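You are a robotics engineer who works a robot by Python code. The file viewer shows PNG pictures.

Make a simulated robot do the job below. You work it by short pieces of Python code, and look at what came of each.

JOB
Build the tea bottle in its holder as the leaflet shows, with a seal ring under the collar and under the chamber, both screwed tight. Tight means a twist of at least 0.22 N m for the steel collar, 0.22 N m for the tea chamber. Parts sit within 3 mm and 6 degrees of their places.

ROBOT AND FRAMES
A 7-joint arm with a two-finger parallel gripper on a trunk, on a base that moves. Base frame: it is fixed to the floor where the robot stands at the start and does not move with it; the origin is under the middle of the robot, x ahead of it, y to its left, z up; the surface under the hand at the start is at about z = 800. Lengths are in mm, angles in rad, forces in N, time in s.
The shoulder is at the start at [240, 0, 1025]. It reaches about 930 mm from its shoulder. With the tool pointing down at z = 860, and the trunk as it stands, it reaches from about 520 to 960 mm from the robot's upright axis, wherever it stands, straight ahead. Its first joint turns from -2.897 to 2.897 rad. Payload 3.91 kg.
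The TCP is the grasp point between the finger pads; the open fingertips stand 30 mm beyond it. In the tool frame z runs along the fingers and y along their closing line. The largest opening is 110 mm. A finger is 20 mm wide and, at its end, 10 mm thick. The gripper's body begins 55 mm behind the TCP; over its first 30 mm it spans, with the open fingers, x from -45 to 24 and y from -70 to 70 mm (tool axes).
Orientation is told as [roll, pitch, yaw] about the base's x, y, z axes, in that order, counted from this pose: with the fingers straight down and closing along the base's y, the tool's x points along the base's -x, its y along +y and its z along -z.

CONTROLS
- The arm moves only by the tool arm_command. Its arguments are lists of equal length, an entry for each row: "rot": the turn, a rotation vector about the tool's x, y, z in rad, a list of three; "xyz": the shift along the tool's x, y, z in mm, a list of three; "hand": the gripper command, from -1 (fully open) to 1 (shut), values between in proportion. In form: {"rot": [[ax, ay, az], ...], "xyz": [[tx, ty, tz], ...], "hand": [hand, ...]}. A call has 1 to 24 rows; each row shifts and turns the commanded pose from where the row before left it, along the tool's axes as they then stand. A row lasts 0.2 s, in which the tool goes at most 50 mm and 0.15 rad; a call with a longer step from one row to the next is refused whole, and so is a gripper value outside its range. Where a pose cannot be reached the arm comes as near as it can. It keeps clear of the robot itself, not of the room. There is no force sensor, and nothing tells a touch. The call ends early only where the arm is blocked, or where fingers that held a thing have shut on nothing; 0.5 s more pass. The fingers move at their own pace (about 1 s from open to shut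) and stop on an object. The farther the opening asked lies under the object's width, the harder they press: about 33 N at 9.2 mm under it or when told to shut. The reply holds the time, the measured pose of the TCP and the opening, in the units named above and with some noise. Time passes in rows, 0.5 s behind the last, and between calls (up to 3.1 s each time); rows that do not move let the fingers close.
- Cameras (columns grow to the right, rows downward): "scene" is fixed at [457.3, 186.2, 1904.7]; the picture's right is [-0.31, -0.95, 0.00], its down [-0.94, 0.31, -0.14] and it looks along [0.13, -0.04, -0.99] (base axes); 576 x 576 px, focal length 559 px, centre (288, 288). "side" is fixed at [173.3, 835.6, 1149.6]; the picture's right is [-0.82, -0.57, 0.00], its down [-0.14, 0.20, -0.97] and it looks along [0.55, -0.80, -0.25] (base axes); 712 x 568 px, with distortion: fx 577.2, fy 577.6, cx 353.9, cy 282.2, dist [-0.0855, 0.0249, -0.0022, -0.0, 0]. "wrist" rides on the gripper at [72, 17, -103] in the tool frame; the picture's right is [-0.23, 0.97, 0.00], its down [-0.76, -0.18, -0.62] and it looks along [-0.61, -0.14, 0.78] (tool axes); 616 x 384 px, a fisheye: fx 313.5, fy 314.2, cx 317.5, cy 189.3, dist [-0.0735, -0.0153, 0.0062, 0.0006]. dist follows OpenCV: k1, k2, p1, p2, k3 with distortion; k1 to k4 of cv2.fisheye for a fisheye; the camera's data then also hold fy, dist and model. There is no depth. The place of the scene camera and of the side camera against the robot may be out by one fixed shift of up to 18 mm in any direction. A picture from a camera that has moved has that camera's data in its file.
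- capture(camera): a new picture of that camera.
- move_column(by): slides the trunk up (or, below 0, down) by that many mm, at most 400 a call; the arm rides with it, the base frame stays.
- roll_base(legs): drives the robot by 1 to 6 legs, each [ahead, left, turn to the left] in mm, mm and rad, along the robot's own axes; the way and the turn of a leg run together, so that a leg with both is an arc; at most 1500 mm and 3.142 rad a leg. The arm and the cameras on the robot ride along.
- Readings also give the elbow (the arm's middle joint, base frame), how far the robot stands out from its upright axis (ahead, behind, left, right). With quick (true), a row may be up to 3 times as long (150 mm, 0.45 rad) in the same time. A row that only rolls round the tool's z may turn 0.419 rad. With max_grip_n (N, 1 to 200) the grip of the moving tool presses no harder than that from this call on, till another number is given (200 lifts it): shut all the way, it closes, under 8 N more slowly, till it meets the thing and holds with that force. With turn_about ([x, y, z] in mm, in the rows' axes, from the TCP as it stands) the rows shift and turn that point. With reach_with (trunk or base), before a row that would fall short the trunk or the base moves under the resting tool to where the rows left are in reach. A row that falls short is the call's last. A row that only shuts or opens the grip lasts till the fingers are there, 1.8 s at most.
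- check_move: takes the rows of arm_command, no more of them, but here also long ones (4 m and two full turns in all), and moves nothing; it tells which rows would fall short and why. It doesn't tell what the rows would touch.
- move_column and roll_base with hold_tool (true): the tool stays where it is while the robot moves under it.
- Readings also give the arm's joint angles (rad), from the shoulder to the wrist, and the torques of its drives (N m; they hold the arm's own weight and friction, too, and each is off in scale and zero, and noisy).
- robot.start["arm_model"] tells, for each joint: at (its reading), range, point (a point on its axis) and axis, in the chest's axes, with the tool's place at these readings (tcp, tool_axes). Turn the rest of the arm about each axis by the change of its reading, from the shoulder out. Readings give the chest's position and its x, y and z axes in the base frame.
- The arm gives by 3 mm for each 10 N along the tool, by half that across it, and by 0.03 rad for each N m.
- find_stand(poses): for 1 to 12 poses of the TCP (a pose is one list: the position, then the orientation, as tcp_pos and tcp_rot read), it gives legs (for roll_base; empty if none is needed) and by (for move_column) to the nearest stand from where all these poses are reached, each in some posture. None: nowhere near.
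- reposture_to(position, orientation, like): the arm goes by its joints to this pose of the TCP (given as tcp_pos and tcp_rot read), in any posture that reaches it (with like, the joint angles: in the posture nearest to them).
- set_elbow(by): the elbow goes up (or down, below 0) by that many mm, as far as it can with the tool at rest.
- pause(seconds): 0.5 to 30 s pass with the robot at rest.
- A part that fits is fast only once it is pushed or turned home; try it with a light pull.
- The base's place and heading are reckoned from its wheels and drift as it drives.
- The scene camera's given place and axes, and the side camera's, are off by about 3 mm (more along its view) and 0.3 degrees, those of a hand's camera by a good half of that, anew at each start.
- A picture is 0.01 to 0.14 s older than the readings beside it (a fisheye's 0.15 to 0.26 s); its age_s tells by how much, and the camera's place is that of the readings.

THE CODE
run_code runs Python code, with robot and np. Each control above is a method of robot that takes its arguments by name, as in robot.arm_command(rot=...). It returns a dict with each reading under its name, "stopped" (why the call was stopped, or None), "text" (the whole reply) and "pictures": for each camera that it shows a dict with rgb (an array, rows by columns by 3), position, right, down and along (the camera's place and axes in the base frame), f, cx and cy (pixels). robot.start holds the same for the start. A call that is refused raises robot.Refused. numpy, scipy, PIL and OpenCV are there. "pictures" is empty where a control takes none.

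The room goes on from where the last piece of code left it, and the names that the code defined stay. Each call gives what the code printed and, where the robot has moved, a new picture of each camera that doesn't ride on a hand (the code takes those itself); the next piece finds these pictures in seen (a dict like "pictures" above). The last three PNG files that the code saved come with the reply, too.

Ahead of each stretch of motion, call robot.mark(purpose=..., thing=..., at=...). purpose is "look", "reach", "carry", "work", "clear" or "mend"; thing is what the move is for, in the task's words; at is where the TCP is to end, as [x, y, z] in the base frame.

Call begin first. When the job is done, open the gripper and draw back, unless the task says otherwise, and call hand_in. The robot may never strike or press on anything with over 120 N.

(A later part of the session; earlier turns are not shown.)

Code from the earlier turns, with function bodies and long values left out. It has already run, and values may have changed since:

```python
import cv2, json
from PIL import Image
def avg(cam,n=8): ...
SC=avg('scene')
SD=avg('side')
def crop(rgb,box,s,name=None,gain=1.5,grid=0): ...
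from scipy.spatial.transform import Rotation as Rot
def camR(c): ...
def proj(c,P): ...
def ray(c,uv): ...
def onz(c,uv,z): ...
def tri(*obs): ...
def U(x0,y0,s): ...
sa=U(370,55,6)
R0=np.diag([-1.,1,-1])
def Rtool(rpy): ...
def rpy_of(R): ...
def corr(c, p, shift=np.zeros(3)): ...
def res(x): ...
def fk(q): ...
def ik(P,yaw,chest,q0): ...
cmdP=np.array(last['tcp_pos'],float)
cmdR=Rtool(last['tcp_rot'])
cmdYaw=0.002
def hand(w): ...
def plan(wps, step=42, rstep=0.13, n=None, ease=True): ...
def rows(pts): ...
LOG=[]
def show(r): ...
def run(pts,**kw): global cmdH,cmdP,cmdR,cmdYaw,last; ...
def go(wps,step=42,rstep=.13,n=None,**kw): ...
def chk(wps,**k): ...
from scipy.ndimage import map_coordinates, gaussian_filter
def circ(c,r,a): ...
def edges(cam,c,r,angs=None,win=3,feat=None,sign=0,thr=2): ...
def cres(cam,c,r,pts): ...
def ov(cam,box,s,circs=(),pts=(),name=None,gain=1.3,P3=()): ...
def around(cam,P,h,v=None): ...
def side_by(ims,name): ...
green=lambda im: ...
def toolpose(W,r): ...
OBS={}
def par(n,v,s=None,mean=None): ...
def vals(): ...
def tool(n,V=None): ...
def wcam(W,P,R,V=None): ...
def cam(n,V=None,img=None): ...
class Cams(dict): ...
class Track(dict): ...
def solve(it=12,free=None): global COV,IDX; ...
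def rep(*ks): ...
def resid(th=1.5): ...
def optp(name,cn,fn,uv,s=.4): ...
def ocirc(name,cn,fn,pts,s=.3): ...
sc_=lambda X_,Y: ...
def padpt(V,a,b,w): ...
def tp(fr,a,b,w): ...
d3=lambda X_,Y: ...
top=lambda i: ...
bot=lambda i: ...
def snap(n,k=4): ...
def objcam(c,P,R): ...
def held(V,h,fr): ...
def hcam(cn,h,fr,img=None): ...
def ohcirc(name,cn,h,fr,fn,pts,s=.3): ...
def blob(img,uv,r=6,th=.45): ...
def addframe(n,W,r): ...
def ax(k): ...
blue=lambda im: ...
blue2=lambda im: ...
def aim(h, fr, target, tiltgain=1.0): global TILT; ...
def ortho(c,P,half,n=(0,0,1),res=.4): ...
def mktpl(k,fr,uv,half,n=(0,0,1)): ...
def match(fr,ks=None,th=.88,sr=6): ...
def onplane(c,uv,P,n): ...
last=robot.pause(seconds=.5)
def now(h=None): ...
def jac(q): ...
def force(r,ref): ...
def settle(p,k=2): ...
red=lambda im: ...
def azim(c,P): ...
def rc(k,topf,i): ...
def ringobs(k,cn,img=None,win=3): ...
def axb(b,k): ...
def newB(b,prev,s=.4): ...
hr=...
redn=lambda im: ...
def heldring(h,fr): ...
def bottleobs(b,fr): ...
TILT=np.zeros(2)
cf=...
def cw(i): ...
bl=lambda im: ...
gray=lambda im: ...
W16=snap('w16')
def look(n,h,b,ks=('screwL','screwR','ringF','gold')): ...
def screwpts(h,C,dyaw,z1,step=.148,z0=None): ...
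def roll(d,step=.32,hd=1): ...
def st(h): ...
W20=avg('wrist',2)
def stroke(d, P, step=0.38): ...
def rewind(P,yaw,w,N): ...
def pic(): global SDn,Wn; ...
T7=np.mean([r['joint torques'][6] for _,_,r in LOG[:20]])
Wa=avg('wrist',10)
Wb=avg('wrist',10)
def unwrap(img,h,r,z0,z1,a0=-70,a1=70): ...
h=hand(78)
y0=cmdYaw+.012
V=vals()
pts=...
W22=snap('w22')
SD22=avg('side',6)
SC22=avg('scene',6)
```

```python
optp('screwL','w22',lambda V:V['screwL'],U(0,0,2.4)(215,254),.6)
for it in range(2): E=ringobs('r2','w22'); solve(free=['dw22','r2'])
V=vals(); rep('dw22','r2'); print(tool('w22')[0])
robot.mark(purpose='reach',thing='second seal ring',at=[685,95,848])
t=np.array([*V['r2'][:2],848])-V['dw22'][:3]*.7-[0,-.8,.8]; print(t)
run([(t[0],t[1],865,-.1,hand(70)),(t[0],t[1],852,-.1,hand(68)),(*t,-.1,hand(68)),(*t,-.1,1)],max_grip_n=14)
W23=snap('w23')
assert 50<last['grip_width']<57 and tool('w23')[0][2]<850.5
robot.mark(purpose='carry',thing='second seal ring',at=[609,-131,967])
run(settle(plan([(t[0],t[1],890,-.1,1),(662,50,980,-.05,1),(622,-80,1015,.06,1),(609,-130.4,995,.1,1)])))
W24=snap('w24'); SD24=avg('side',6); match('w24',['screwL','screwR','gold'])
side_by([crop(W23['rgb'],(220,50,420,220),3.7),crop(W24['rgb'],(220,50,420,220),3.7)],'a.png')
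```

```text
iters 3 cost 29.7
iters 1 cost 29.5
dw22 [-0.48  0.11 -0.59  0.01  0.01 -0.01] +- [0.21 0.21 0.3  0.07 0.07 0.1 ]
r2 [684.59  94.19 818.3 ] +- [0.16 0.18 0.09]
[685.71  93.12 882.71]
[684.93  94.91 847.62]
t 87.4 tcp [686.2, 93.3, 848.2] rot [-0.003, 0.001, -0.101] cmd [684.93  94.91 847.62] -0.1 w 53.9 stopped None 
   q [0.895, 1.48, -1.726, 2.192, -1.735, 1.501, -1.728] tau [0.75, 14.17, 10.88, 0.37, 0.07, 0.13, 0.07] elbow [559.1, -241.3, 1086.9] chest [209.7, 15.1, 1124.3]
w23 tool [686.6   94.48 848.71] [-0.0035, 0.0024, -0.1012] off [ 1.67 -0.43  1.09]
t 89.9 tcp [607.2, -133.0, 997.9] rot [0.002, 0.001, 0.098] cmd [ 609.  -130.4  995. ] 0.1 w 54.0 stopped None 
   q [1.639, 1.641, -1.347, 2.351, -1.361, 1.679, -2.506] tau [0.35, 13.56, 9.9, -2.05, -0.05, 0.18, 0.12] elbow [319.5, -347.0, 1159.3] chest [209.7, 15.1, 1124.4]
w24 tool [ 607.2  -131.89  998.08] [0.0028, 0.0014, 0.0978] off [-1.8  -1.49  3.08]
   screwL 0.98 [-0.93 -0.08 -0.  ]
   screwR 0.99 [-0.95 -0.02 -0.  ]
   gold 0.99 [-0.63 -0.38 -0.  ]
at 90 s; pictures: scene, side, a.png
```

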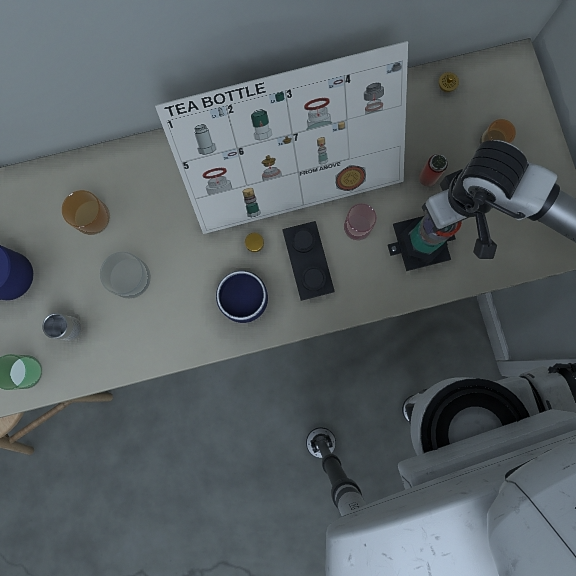

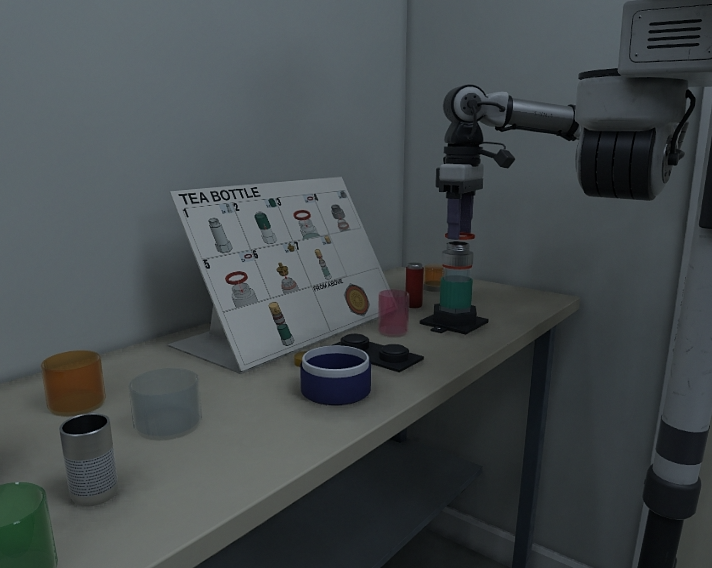

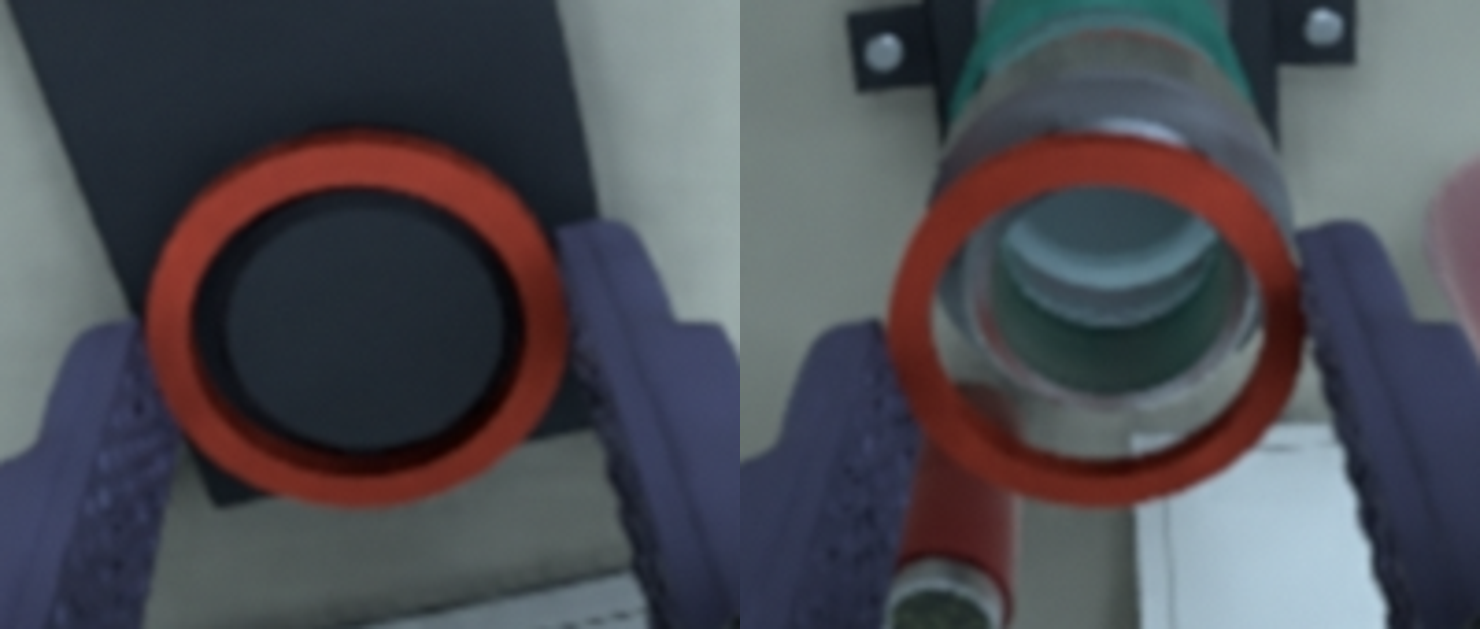

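```python
par('h2',[1.3,0,30.3,0,0],[5,.2,3,.006,.02]); OBS['h2z']=lambda V,C:(held(V,'h2','w23')[0][[0,2]]-V['r2'][[0,2]])/.5
newB('B4','B3',1); par('cz',[916],1)
def cb(i,b='B4'): return lambda V:([V[b][0],V[b][1],V['cz'][0]+cf[i](V)[0]],cf[i](V)[1])
def collarobs(fr,b='B4',lst=((0,np.arange(-55,56,4),bl,-1),(1,np.arange(85,276,5),gray,1))):
    V=vals(); c=cam(fr); a=azim(c,V[b]); E=[]
    for i,an,ft,sg in lst:
        e=edges(c,*cb(i,b)(V),a+an,win=3,feat=ft,sign=sg,thr=1); ocirc('cb%d'%i,fr,cb(i,b),e,.4); E.append(e)
    return E
def sidering(h,fr,img):
    c=hcam('sd',h,fr,img); a=azim(c,[0,0]); es=edges(c,[0,0,2.2],27.4,a+np.r_[-100:-79:5,80:101:5],win=2,feat=redn,sign=-1); ohcirc(h+'m','sd',h,fr,lambda V:(V['ring'][0]/2,V['ring'][1]),es,.5); return es
loc=['h2','B4','cz','dw23','dw24','dw22','r2']; solve(free=loc)
for it in range(2):
    E=heldring('h2','w24'); Eb=collarobs('w24'); es=sidering('h2','w24',SD24); V=vals()
    c=cam('sc',img=SC22); e=edges(c,*cb(1)(V),np.arange(0,360,8),win=1.5,feat=gray,sign=1); ocirc('cb1','sc',cb(1),e,.4)
    c=cam('sd',img=SD22); e2=edges(c,*cb(1)(V),np.arange(0,360,8),win=1.5,feat=gray,sign=1); ocirc('cb1','sd',cb(1),e2,.4)
    solve(free=loc)
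rep(*loc); V=vals(); Q,Rh=held(V,'h2','w24'); print('ring',Q,Rh[:2,2]*100,'err',V['B4']-Q[:2])
cs=[cb(i)(V) for i in range(3)]
side_by([ov(cam('w24'),(250,50,385,200),6,cs+[(Q+[0,0,f(V)[0]],f(V)[1]) for f in hr],E+Eb),ov(cam('sd',img=SD24),(435,222,480,282),15,cs+[(Q,27.4)],[es],gain=2)],'a.png')
```

```text
iters 2 cost 29.9
iters 4 cost 51.2
iters 2 cost 51.4
h2 [ 0.96 -0.04 30.44 -0.   -0.01] +- [0.18 0.09 0.34 0.01 0.01]
B4 [ 608.73 -130.26] +- [0.24 0.24]
cz [917.51] +- [0.31]
dw23 [-0.42  0.    0.01 -0.    0.   -0.  ] +- [0.42 0.55 0.42 0.07 0.07 0.11]
dw24 [ 0.74 -0.02 -0.15  0.02 -0.04  0.04] +- [0.25 0.25 0.32 0.06 0.06 0.07]
dw22 [-0.44  0.11 -0.59  0.01  0.01 -0.02] +- [0.21 0.21 0.3  0.07 0.07 0.1 ]
r2 [684.64  94.19 818.29] +- [0.16 0.18 0.09]
ring [ 606.96 -131.97  967.49] [-0.71 -0.47] err [1.78 1.71]
at 90 s; pictures: a.png
```

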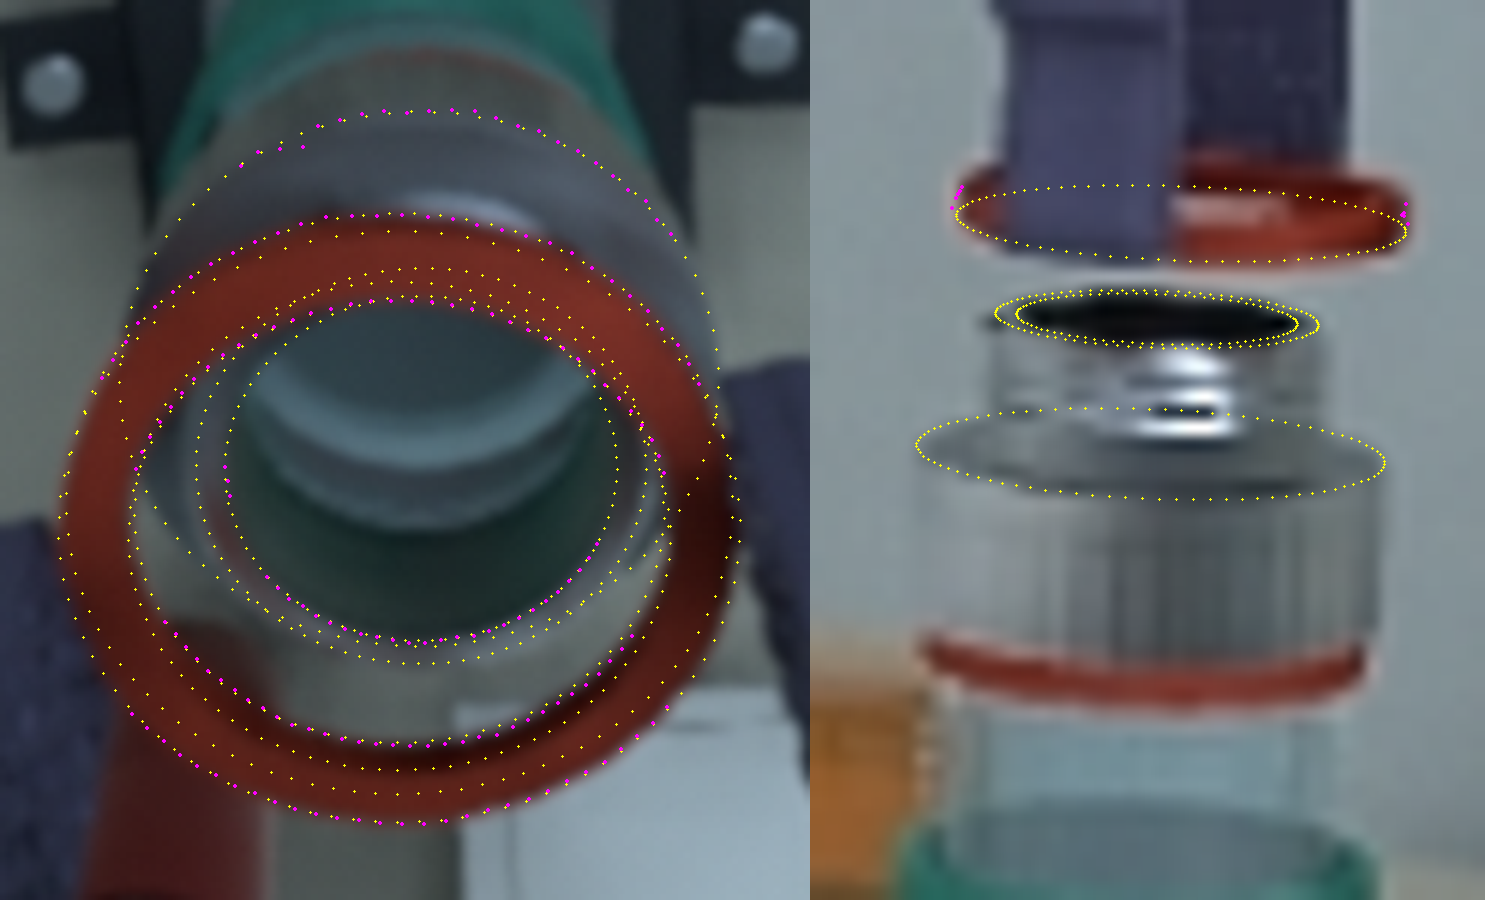

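```python
t=cmdP+[1.1,1.0,-8.5]; TILT=TILT+[-.002,.002]
run(settle(np.array([(t[0],t[1],t[2]+3,.1,1),(*t,.1,1)]),1))
W25,Q,err=look('w25','h2','B4',('screwL','screwR','gold')); collarobs('w25'); sidering('h2','w25',avg('side',4)); solve(free=['dw25']); V=vals(); Q=held(V,'h2','w25')[0]; err=V['B4']-Q[:2]; print(Q,err)
if np.linalg.norm(err)<1.6:
    ref=last; t=cmdP+[*(err*.7),0]; dz=Q[2]-951.5
    run([(t[0],t[1],t[2]-d,.1,1) for d in (.5,dz/2,dz,dz)])
    W26,Q,err=look('w26','h2','B4',('screwL','screwR','gold')); print(force(last,ref)); SD26=avg('side',4); V=vals()
    side_by([ov(cam('w26'),(250,50,385,200),6,[(Q+[0,0,f(V)[0]],f(V)[1]) for f in hr[:2]]),ov(cam('sd',img=SD26),(435,222,480,282),15,[(Q,27.4)],gain=2)],'a.png')
```

```text
t 90.6 tcp [611.8, -131.4, 989.8] rot [0.002, 0.002, 0.098] cmd [ 610.1 -129.4  986.5] 0.1 w 54.0 stopped None 
   q [1.63, 1.632, -1.372, 2.351, -1.386, 1.669, -2.503] tau [0.63, 12.87, 9.96, -2.12, -0.05, 0.05, 0.09] elbow [321.8, -346.3, 1152.2] chest [209.7, 15.1, 1124.4]
w25 tool [ 611.21 -130.74  990.32] [0.0022, 0.0018, 0.0986] off [ 1.11 -1.34  3.82]
   screwL 0.99 [0.79 0.33 0.  ]
   screwR 0.99 [1.03 1.05 0.  ]
   gold 0.99 [ 0.77 -0.67  0.  ]
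iters 3 cost 3.3
   part [ 609.37 -131.33  960.4 ] lean% [-0.54 -0.38] err [-0.64  1.08]
iters 3 cost 13.1
[ 609.26 -131.19  960.31] [-0.52  0.93]
t 91.6 tcp [609.0, -130.6, 980.1] rot [0.002, 0.001, 0.098] cmd [ 609.73 -128.75  977.69] 0.1 w 54.0 stopped None 
   q [1.634, 1.618, -1.4, 2.361, -1.414, 1.656, -2.499] tau [0.6, 12.67, 9.85, -2.05, -0.05, 0.01, 0.07] elbow [320.6, -346.7, 1145.6] chest [209.7, 15.1, 1124.4]
w26 tool [ 609.24 -130.19  979.45] [0.0015, 0.0009, 0.099] off [-0.5  -1.44  1.76]
   screwL 0.99 [-0.79 -0.42 -0.  ]
   screwR 0.99 [-0.8   0.02  0.  ]
   gold 0.98 [-1.32 -1.38 -0.  ]
iters 2 cost 0.6
   part [ 608.76 -130.15  949.54] lean% [-0.76 -0.38] err [-0.03 -0.11]
[ 0.13  0.15 -0.52]
at 92 s; pictures: scene, side, a.png
```

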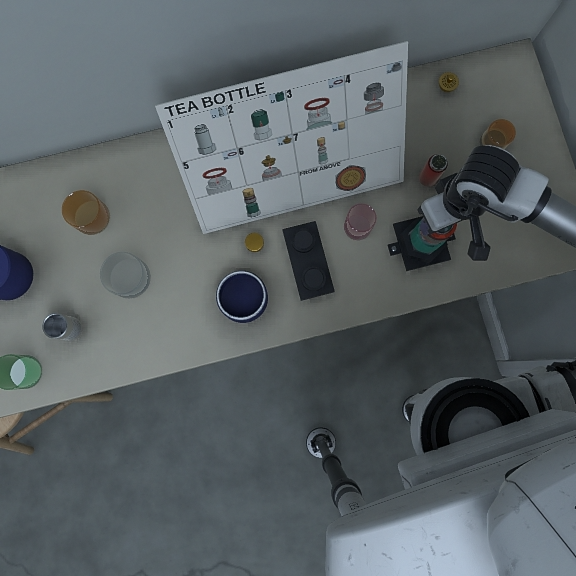

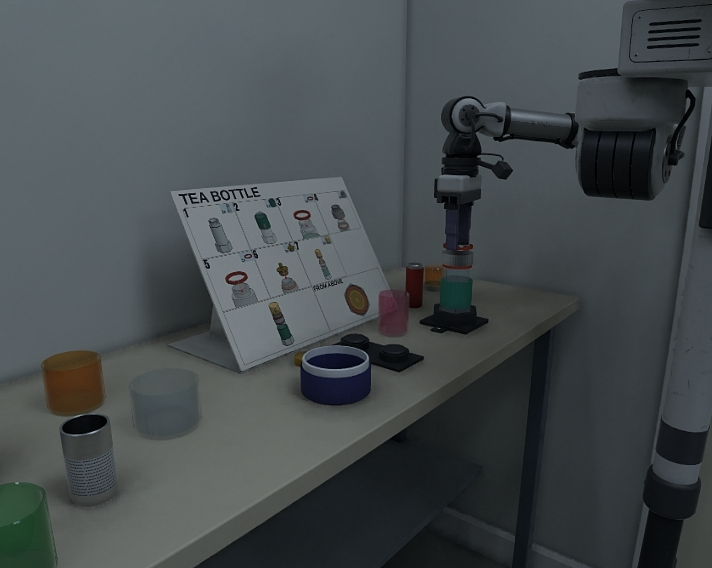

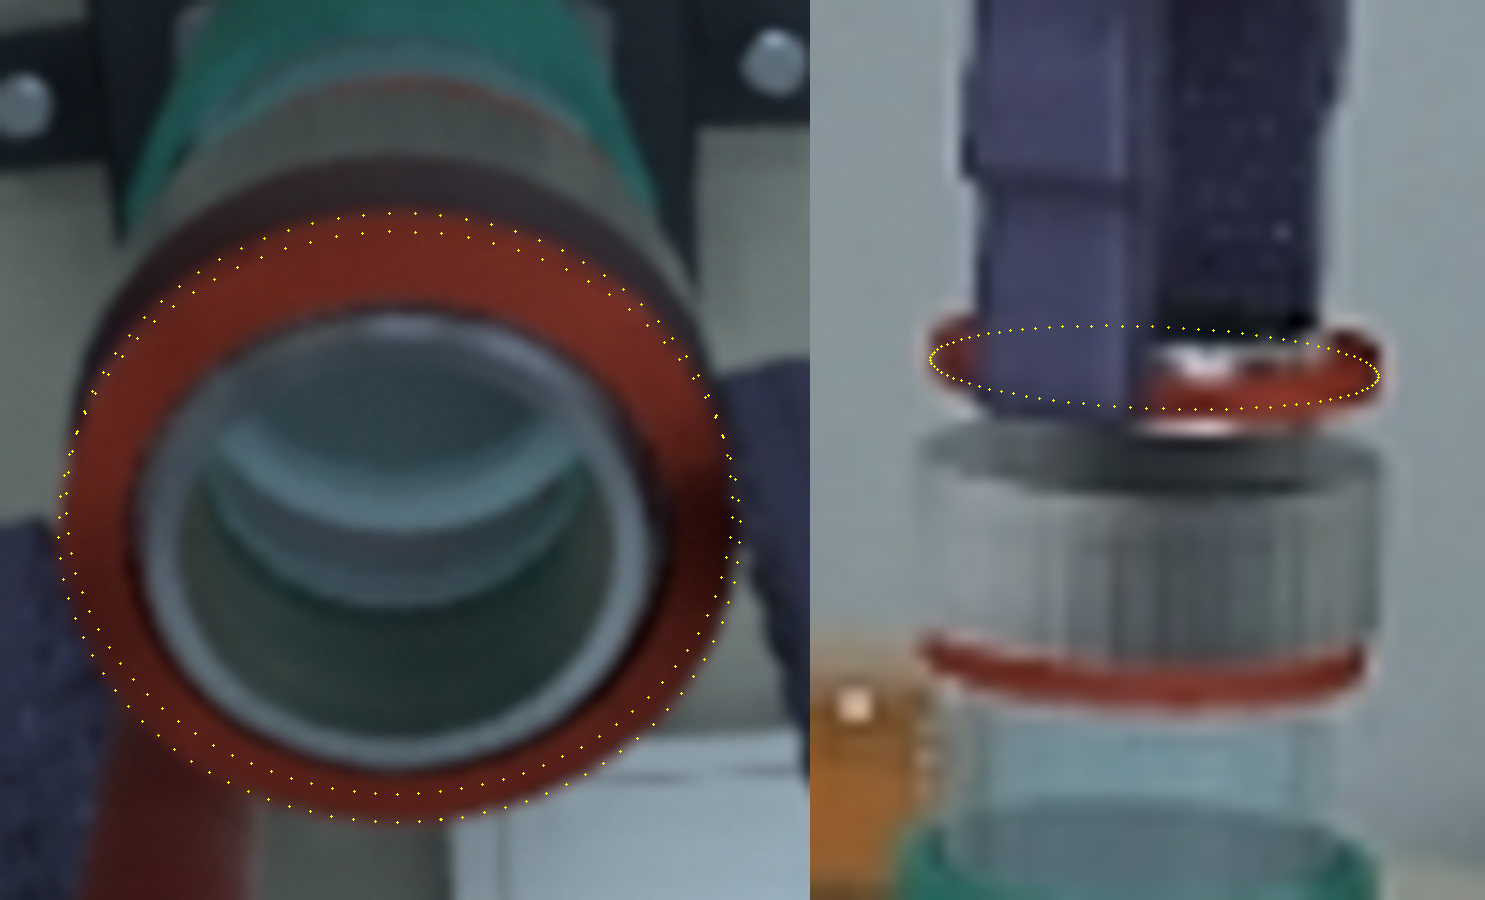

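```python
ref=last; t=cmdP.copy()
run([(t[0],t[1],t[2]-d,.1,1) for d in (4,8,11,12.8,12.8)])
W27,Q,err=look('w27','h2','B4',('screwL','screwR','gold')); print(force(last,ref)); SD27=avg('side',4); V=vals()
side_by([ov(cam('w27'),(250,50,385,200),6,[(Q+[0,0,f(V)[0]],f(V)[1]) for f in hr[:2]]),ov(cam('sd',img=SD27),(435,222,480,282),15,gain=2)],'a.png')
print('edge',onz(cam('sc'),[sa(235,77),sa(400,35),sa(540,1)],800))
print('strainer',onz(cam('sc'),sa(473,160),812))
side_by([crop(SC['rgb'],(432,64,466,98),22,gain=2),crop(SD['rgb'],(270,256,298,294),19.6,gain=1.7)],'b.png')
```

```text
t 92.6 tcp [609.8, -130.6, 969.2] rot [-0.001, -0.001, 0.099] cmd [ 609.73 -128.75  964.89] 0.1 w 54.0 stopped None 
   q [1.637, 1.609, -1.426, 2.368, -1.442, 1.646, -2.499] tau [0.14, 11.95, 6.48, -1.08, 0.27, -0.26, 0.12] elbow [321.6, -345.8, 1143.3] chest [209.3, 15.2, 1124.6]
w27 tool [ 608.77 -130.91  969.06] [-0.0023, -0.0003, 0.0988] off [-0.96 -2.16  4.17]
   screwL 0.98 [-0.21 -0.28 -0.  ]
   screwR 0.99 [-0.12 -0.17 -0.  ]
   gold 0.97 [-0.5 -0.7 -0. ]
iters 1 cost 0.1
   part [ 607.93 -130.95  938.79] lean% [-0.87  0.01] err [0.81 0.69]
[ -0.2    1.79 -10.21]
edge [[ 968.24 -236.04  800.  ]
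 [ 964.62 -296.24  800.  ]
 [ 960.97 -347.25  800.  ]]
strainer [ 907.73 -298.57  812.  ]
at 93 s; pictures: scene, side, a.png, b.png
```

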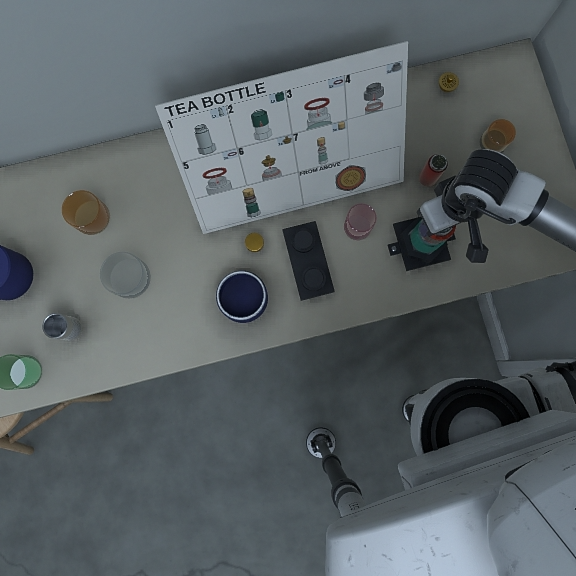

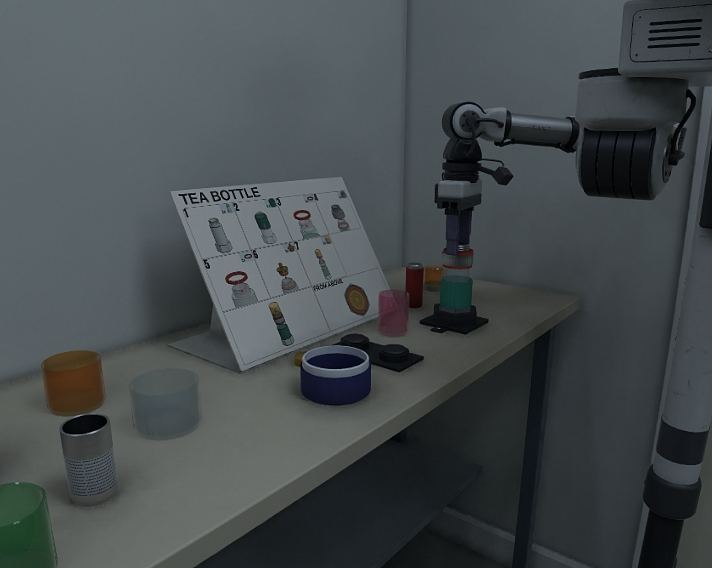

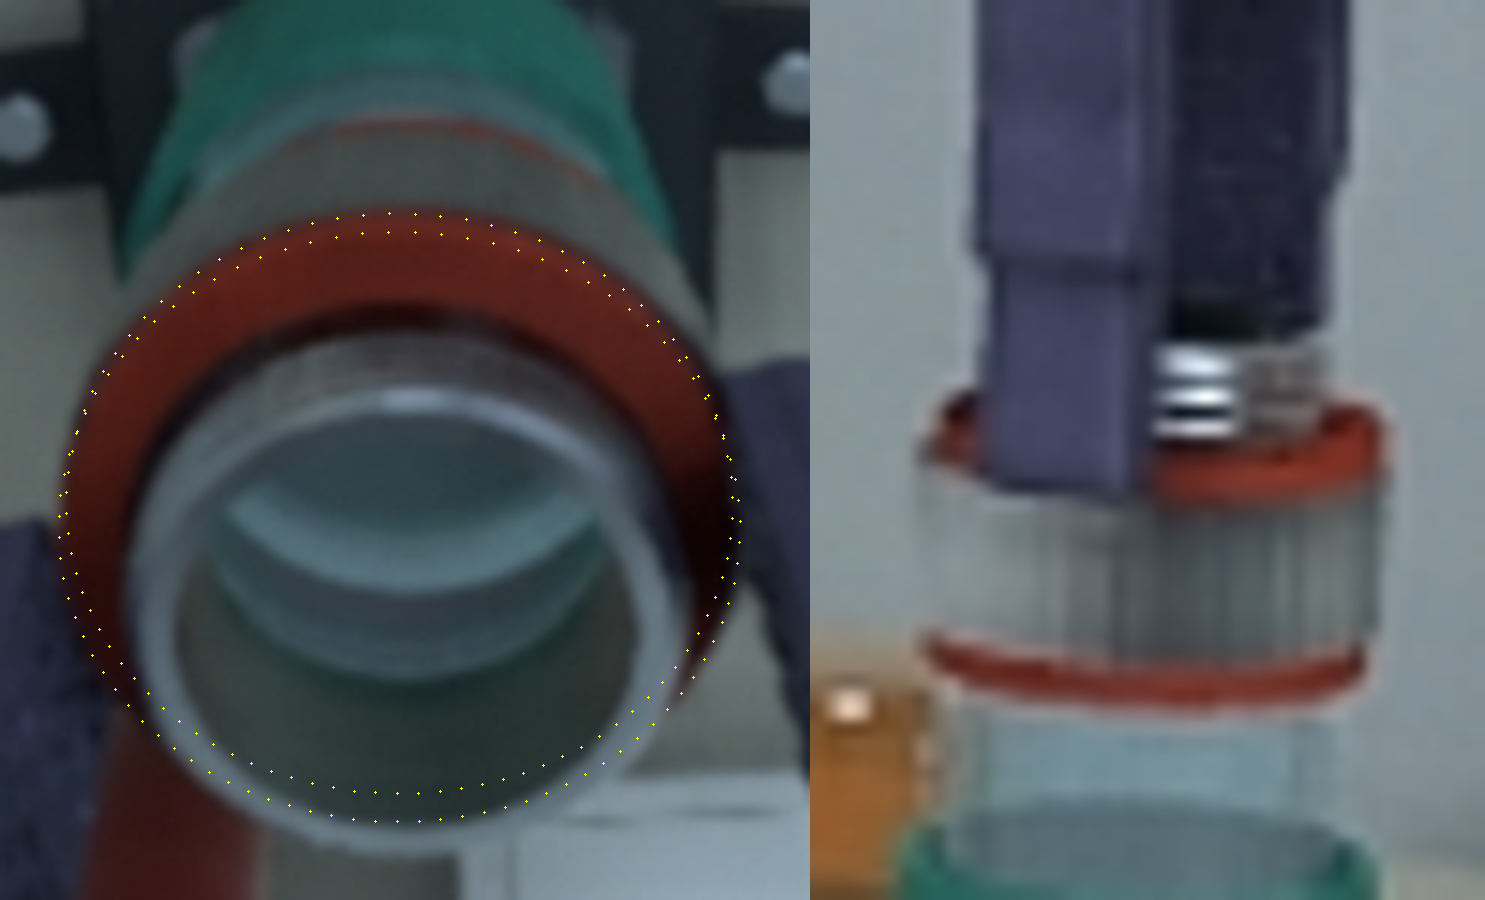

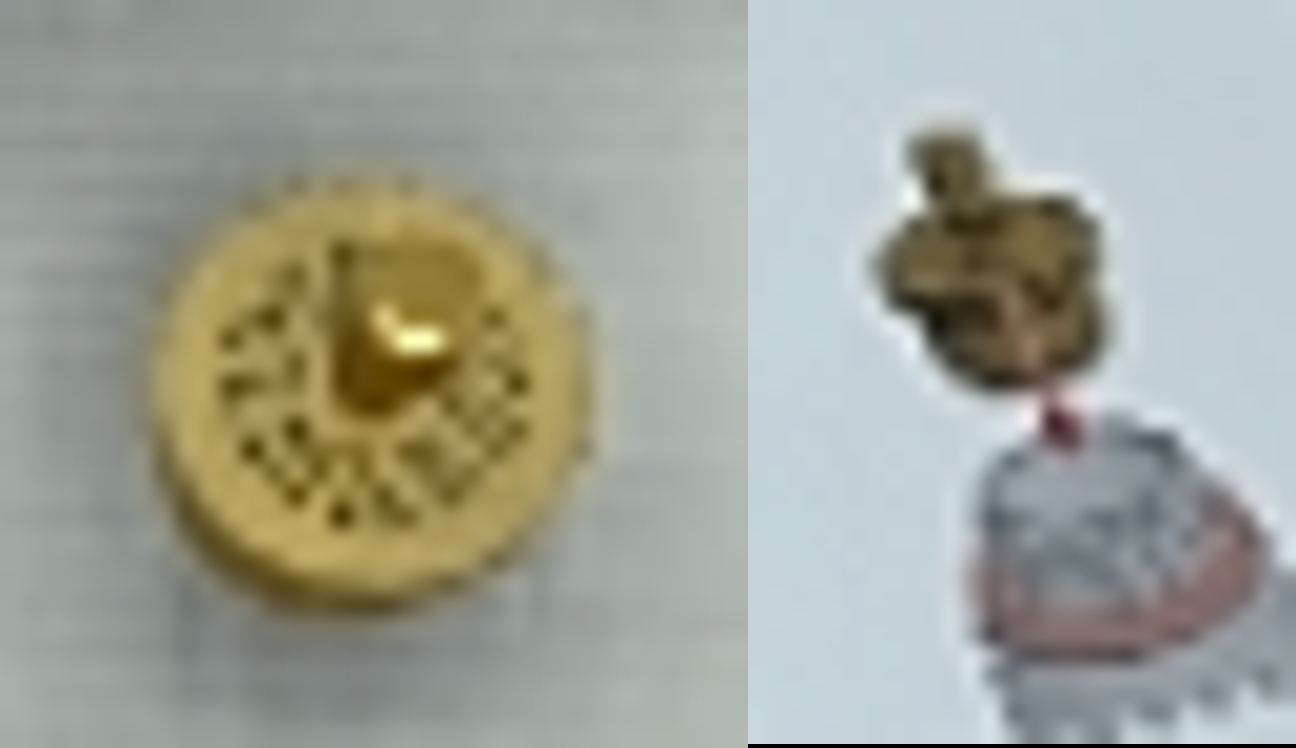

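```python
robot.mark(purpose='clear',thing='second seal ring',at=[609,-130,1005])
h=hand(72)
run([(609.7,-129.3,967,.1,1),(609.7,-129.3,967,.1,h)])
robot.mark(purpose='reach',thing='strainer',at=[907,-298,850])
def rows(pts):
    P,R=cmdP.copy(),cmdR.copy(); o=dict(rot=[],xyz=[],hand=[])
    for p in pts:
        T=p[5:7] if len(p)>5 else TILT
        Rn=Rot.from_rotvec([T[0],T[1],0]).as_matrix()@Rtool([0,0,p[3]])
        o['xyz'].append((R.T@(p[:3]-P)).tolist()); o['rot'].append(Rot.from_matrix(R.T@Rn).as_rotvec().tolist()); o['hand'].append(float(np.clip(p[4],-1,1)))
        P,R=np.array(p[:3],float),Rn
    return o,P,R
def tilted(pts,T):
    global TILT
    s=np.clip((np.arange(len(pts))-1)/(len(pts)-4),0,1)[:,None]; o=np.c_[pts,TILT*(1-s)+np.array(T)*s]; TILT=np.array(T,float); return o
pts=settle(tilted(plan([(609.7,-129.3,1002,.1,h),(660,-175,1020,.02,h),(800,-280,975,-.2,hand(45)),(902,-298,890,-.3,hand(36))]),[0,-.08]),1)
c=robot.check_move(**rows(pts)[0]); print(c['text'])
if 'every row' in c['text']:
    run(pts); W28=snap('w28'); SC28=avg('scene',6); SD28=avg('side',6)
    crop(W28['rgb'],(0,0,616,300),2.4,'a.png')
    side_by([crop(SD28['rgb'],(430,232,485,325),10,gain=2),crop(W28['rgb'],(270,60,370,160),9,gain=1.6)],'b.png')
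```

```text
t 93.5 tcp [607.6, -130.8, 966.0] rot [-0.001, 0.001, 0.099] cmd [ 609.7 -129.3  967. ] 0.1 w 71.8 stopped None 
   q [1.637, 1.607, -1.429, 2.37, -1.447, 1.644, -2.499] tau [0.57, 13.0, 9.9, -1.67, 0.01, 0.07, 0.07] elbow [319.2, -345.7, 1141.8] chest [209.7, 15.1, 1124.3]
every row is in reach
t 96.6 tcp [902.4, -298.9, 891.3] rot [0.025, -0.074, -0.304] cmd [ 902. -298.  890.] -0.3 w 35.9 stopped None 
   q [1.028, 1.518, -1.567, 1.058, -1.618, 1.47, -2.808] tau [0.73, 23.42, 10.76, -0.22, 0.1, -0.13, 0.08] elbow [524.6, -273.9, 1106.0] chest [209.8, 15.2, 1124.4]
w28 tool [ 901.8  -298.82  891.2 ] [0.026, -0.0735, -0.3033] off [-0.2  -0.82  1.2 ]
at 97 s; pictures: scene, side, a.png, b.png
```

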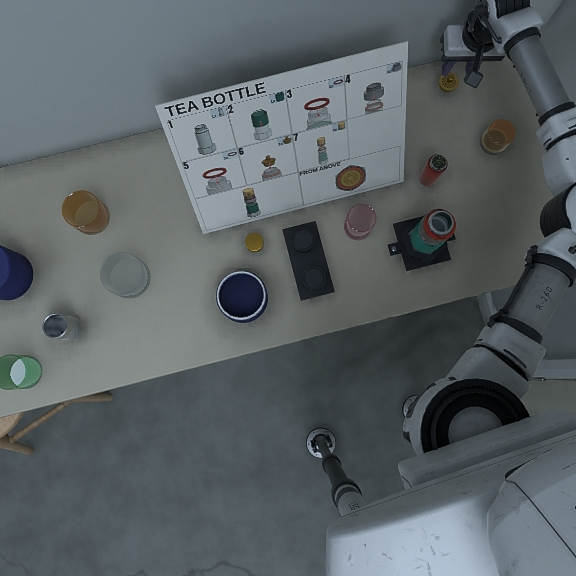

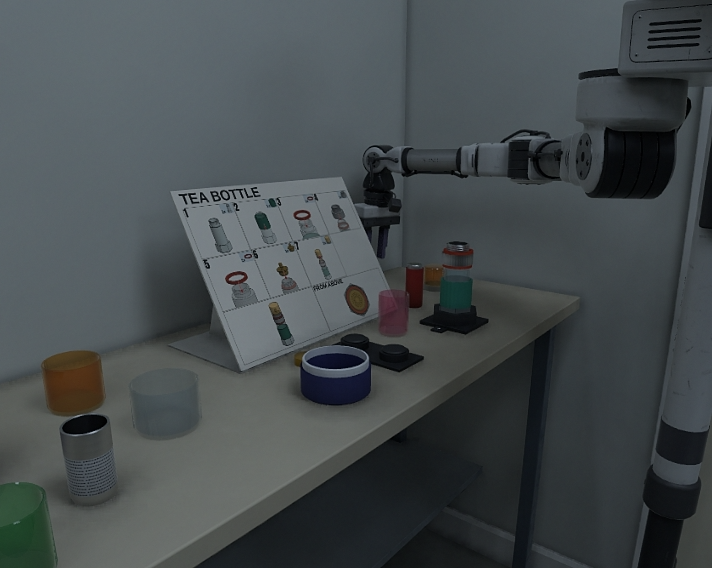

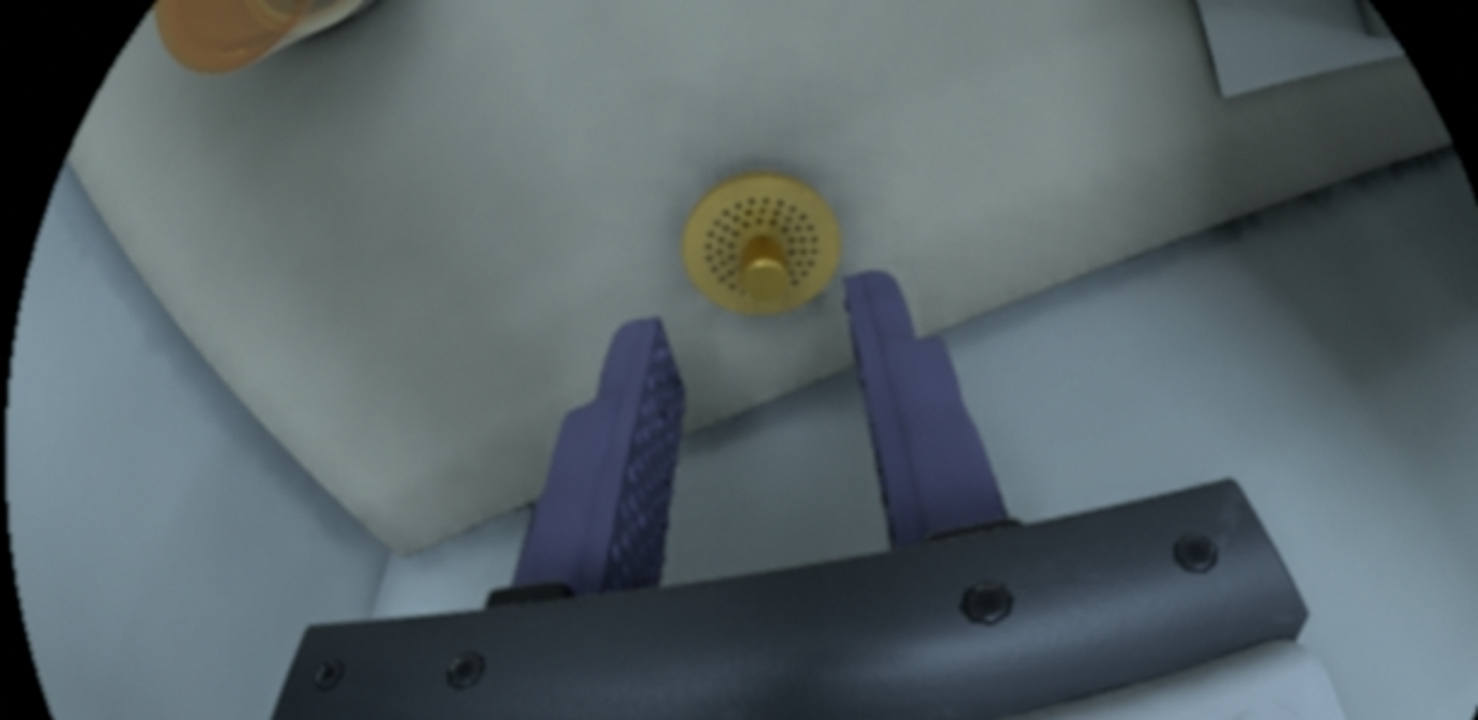

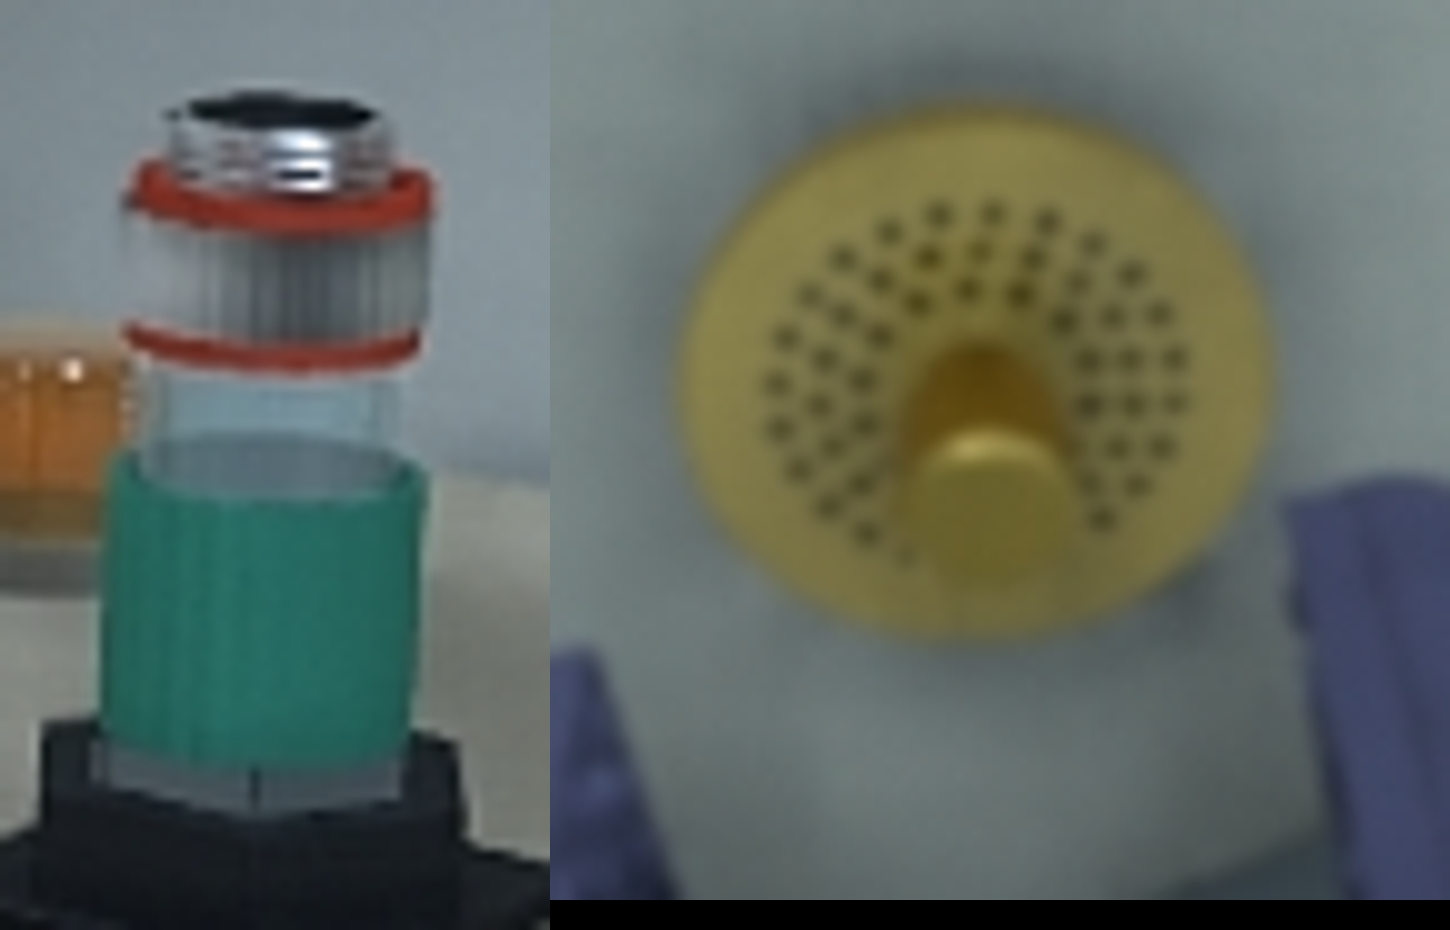

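```python
yel=lambda im: im[...,0]+.3*im[...,1]-1.3*im[...,2]
par('s0',[906.5,-298]); par('str',[15,20,2.5,32,5.5],[10,3,1,10,2])  # flange top z, flange r, thickness, stem top z, stem r
sf=[lambda V:(V['str'][0],V['str'][1]),lambda V:(V['str'][0]-V['str'][2],V['str'][1]),lambda V:(V['str'][3],V['str'][4]),lambda V:(V['str'][0],V['str'][4])]
def sw(i): return lambda V:([V['s0'][0],V['s0'][1],V['tz'][0]+sf[i](V)[0]],sf[i](V)[1])
wz=lambda X_,Y:U(270,60,9)(X_-550,Y); sz=U(432,64,22)
optp('stemtop','w28',lambda V:sw(2)(V)[0],wz(986,512),.6); optp('stemtop','sc',lambda V:sw(2)(V)[0],sz(424,297),.5)
ocirc('stemr','w28',sw(2),np.array([wz(898,510),wz(1073,510),wz(986,590),wz(984,432)]),.5)
ocirc('stemb','w28',sw(3),np.array([wz(980,340)]),.7)
optp('flc','w28',lambda V:sw(0)(V)[0],wz(978,392),1)
loc=['s0','str','dw28']; solve(free=loc)
for it in range(2):
    V=vals(); ES={}
    for cn,i,an in [('w28',0,np.arange(90,271,5)),('w28',1,np.arange(-70,71,5)),('sc',0,np.arange(80,281,8))]:
        c=cam(cn); e=edges(c,*sw(i)(V),azim(c,V['s0'])+an,win=3 if cn!='sc' else 2,feat=yel,sign=-1); ocirc('str%d'%i,cn,sw(i),e,.35); ES.setdefault(cn,[]).append(e)
    solve(free=loc if it==0 else None,it=6)
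rep(*loc,'tz'); V=vals(); cs_=[sw(i)(V) for i in range(4)]; print(tool('w28')[0])
side_by([ov(cam('w28'),(275,62,360,140),9,cs_,ES['w28']),ov(cam('sc'),(432,64,466,98),20,cs_,ES['sc'],gain=2)],'a.png')
```

```text
iters 10 cost 3.8
iters 5 cost 7.0
iters 4 cost 224.1
s0 [ 907.18 -298.08] +- [1.4  1.02]
str [16.08 20.39  2.91 33.14  5.63] +- [3.22 0.39 0.74 2.92 0.19]
dw28 [-0.3   0.25 -0.25 -0.    0.01  0.  ] +- [0.49 0.5  0.53 0.07 0.07 0.11]
tz [799.67] +- [0.6]
[ 901.5  -298.57  890.94]
at 97 s; pictures: a.png
```

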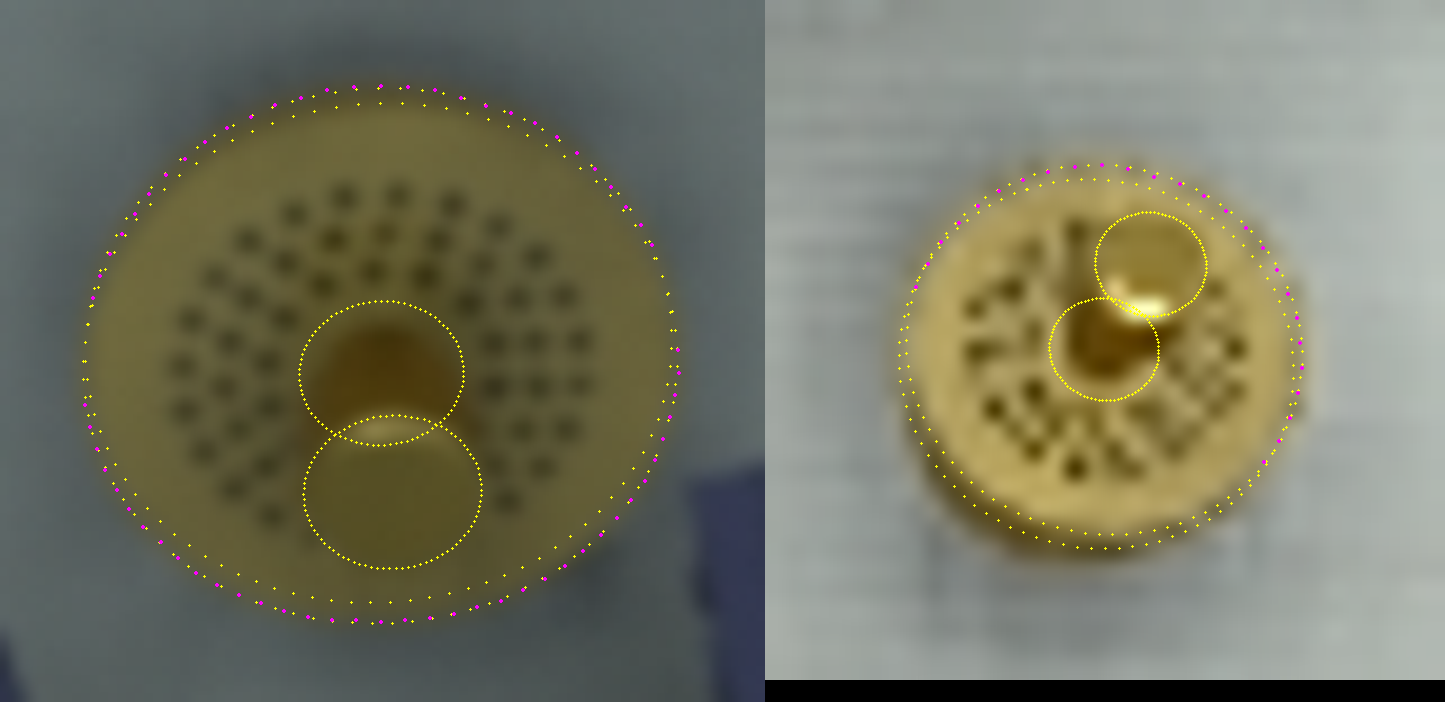

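```python
OBS.pop('stemb@w28')
robot.mark(purpose='reach',thing='strainer',at=[905,-298,852])
t=np.array([905.5,-297.7,851.3]); h=hand(26)
run([(904,-297.8,874,-.3,hand(30)),(905.3,-297.7,858,-.3,h),(*t,-.3,h),(*t,-.3,h)])
W29=snap('w29'); loc=['s0','str','dw28','dw29']
for it in range(2):
    V=vals(); E=[]
    for cn,i,an in [('w29',0,np.arange(140,221,4)),('w29',1,np.arange(-45,46,4))]:
        c=cam(cn); e=edges(c,*sw(i)(V),azim(c,V['s0'])+an,win=5,feat=yel,sign=-1); ocirc('str%d'%i,cn,sw(i),e,.35); E.append(e)
    solve(free=loc)
rep(*loc); V=vals(); P,R=tool('w29'); print('tip',P+R@[0,0,30])
ov(cam('w29'),(255,70,385,190),8,[sw(i)(V) for i in range(3)],E,'a.png',gain=1.7)
```

```text
t 98.0 tcp [904.7, -300.1, 852.8] rot [0.027, -0.073, -0.306] cmd [ 905.5 -297.7  851.3] -0.3 w 25.0 stopped None 
   q [1.009, 1.468, -1.595, 1.014, -1.642, 1.417, -2.829] tau [0.55, 24.05, 10.07, 0.08, 0.03, 0.1, 0.06] elbow [528.7, -268.4, 1086.9] chest [209.7, 15.1, 1124.4]
w29 tool [ 905.33 -299.74  852.88] [0.0276, -0.072, -0.3049] off [-0.17 -2.04  1.58]
iters 11 cost 14.2
iters 2 cost 14.2
s0 [ 905.85 -296.78] +- [0.92 0.7 ]
str [19.95 19.97  3.39 36.46  5.57] +- [2.05 0.28 0.66 1.91 0.18]
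dw28 [-0.1   0.77  0.03  0.01  0.    0.  ] +- [0.36 0.35 0.47 0.07 0.07 0.11]
dw29 [-0.17 -0.31 -0.38  0.    0.01  0.  ] +- [0.4  0.35 0.47 0.07 0.07 0.11]
tip [ 907.46 -299.91  822.59]
at 98 s; pictures: scene, side, a.png
```

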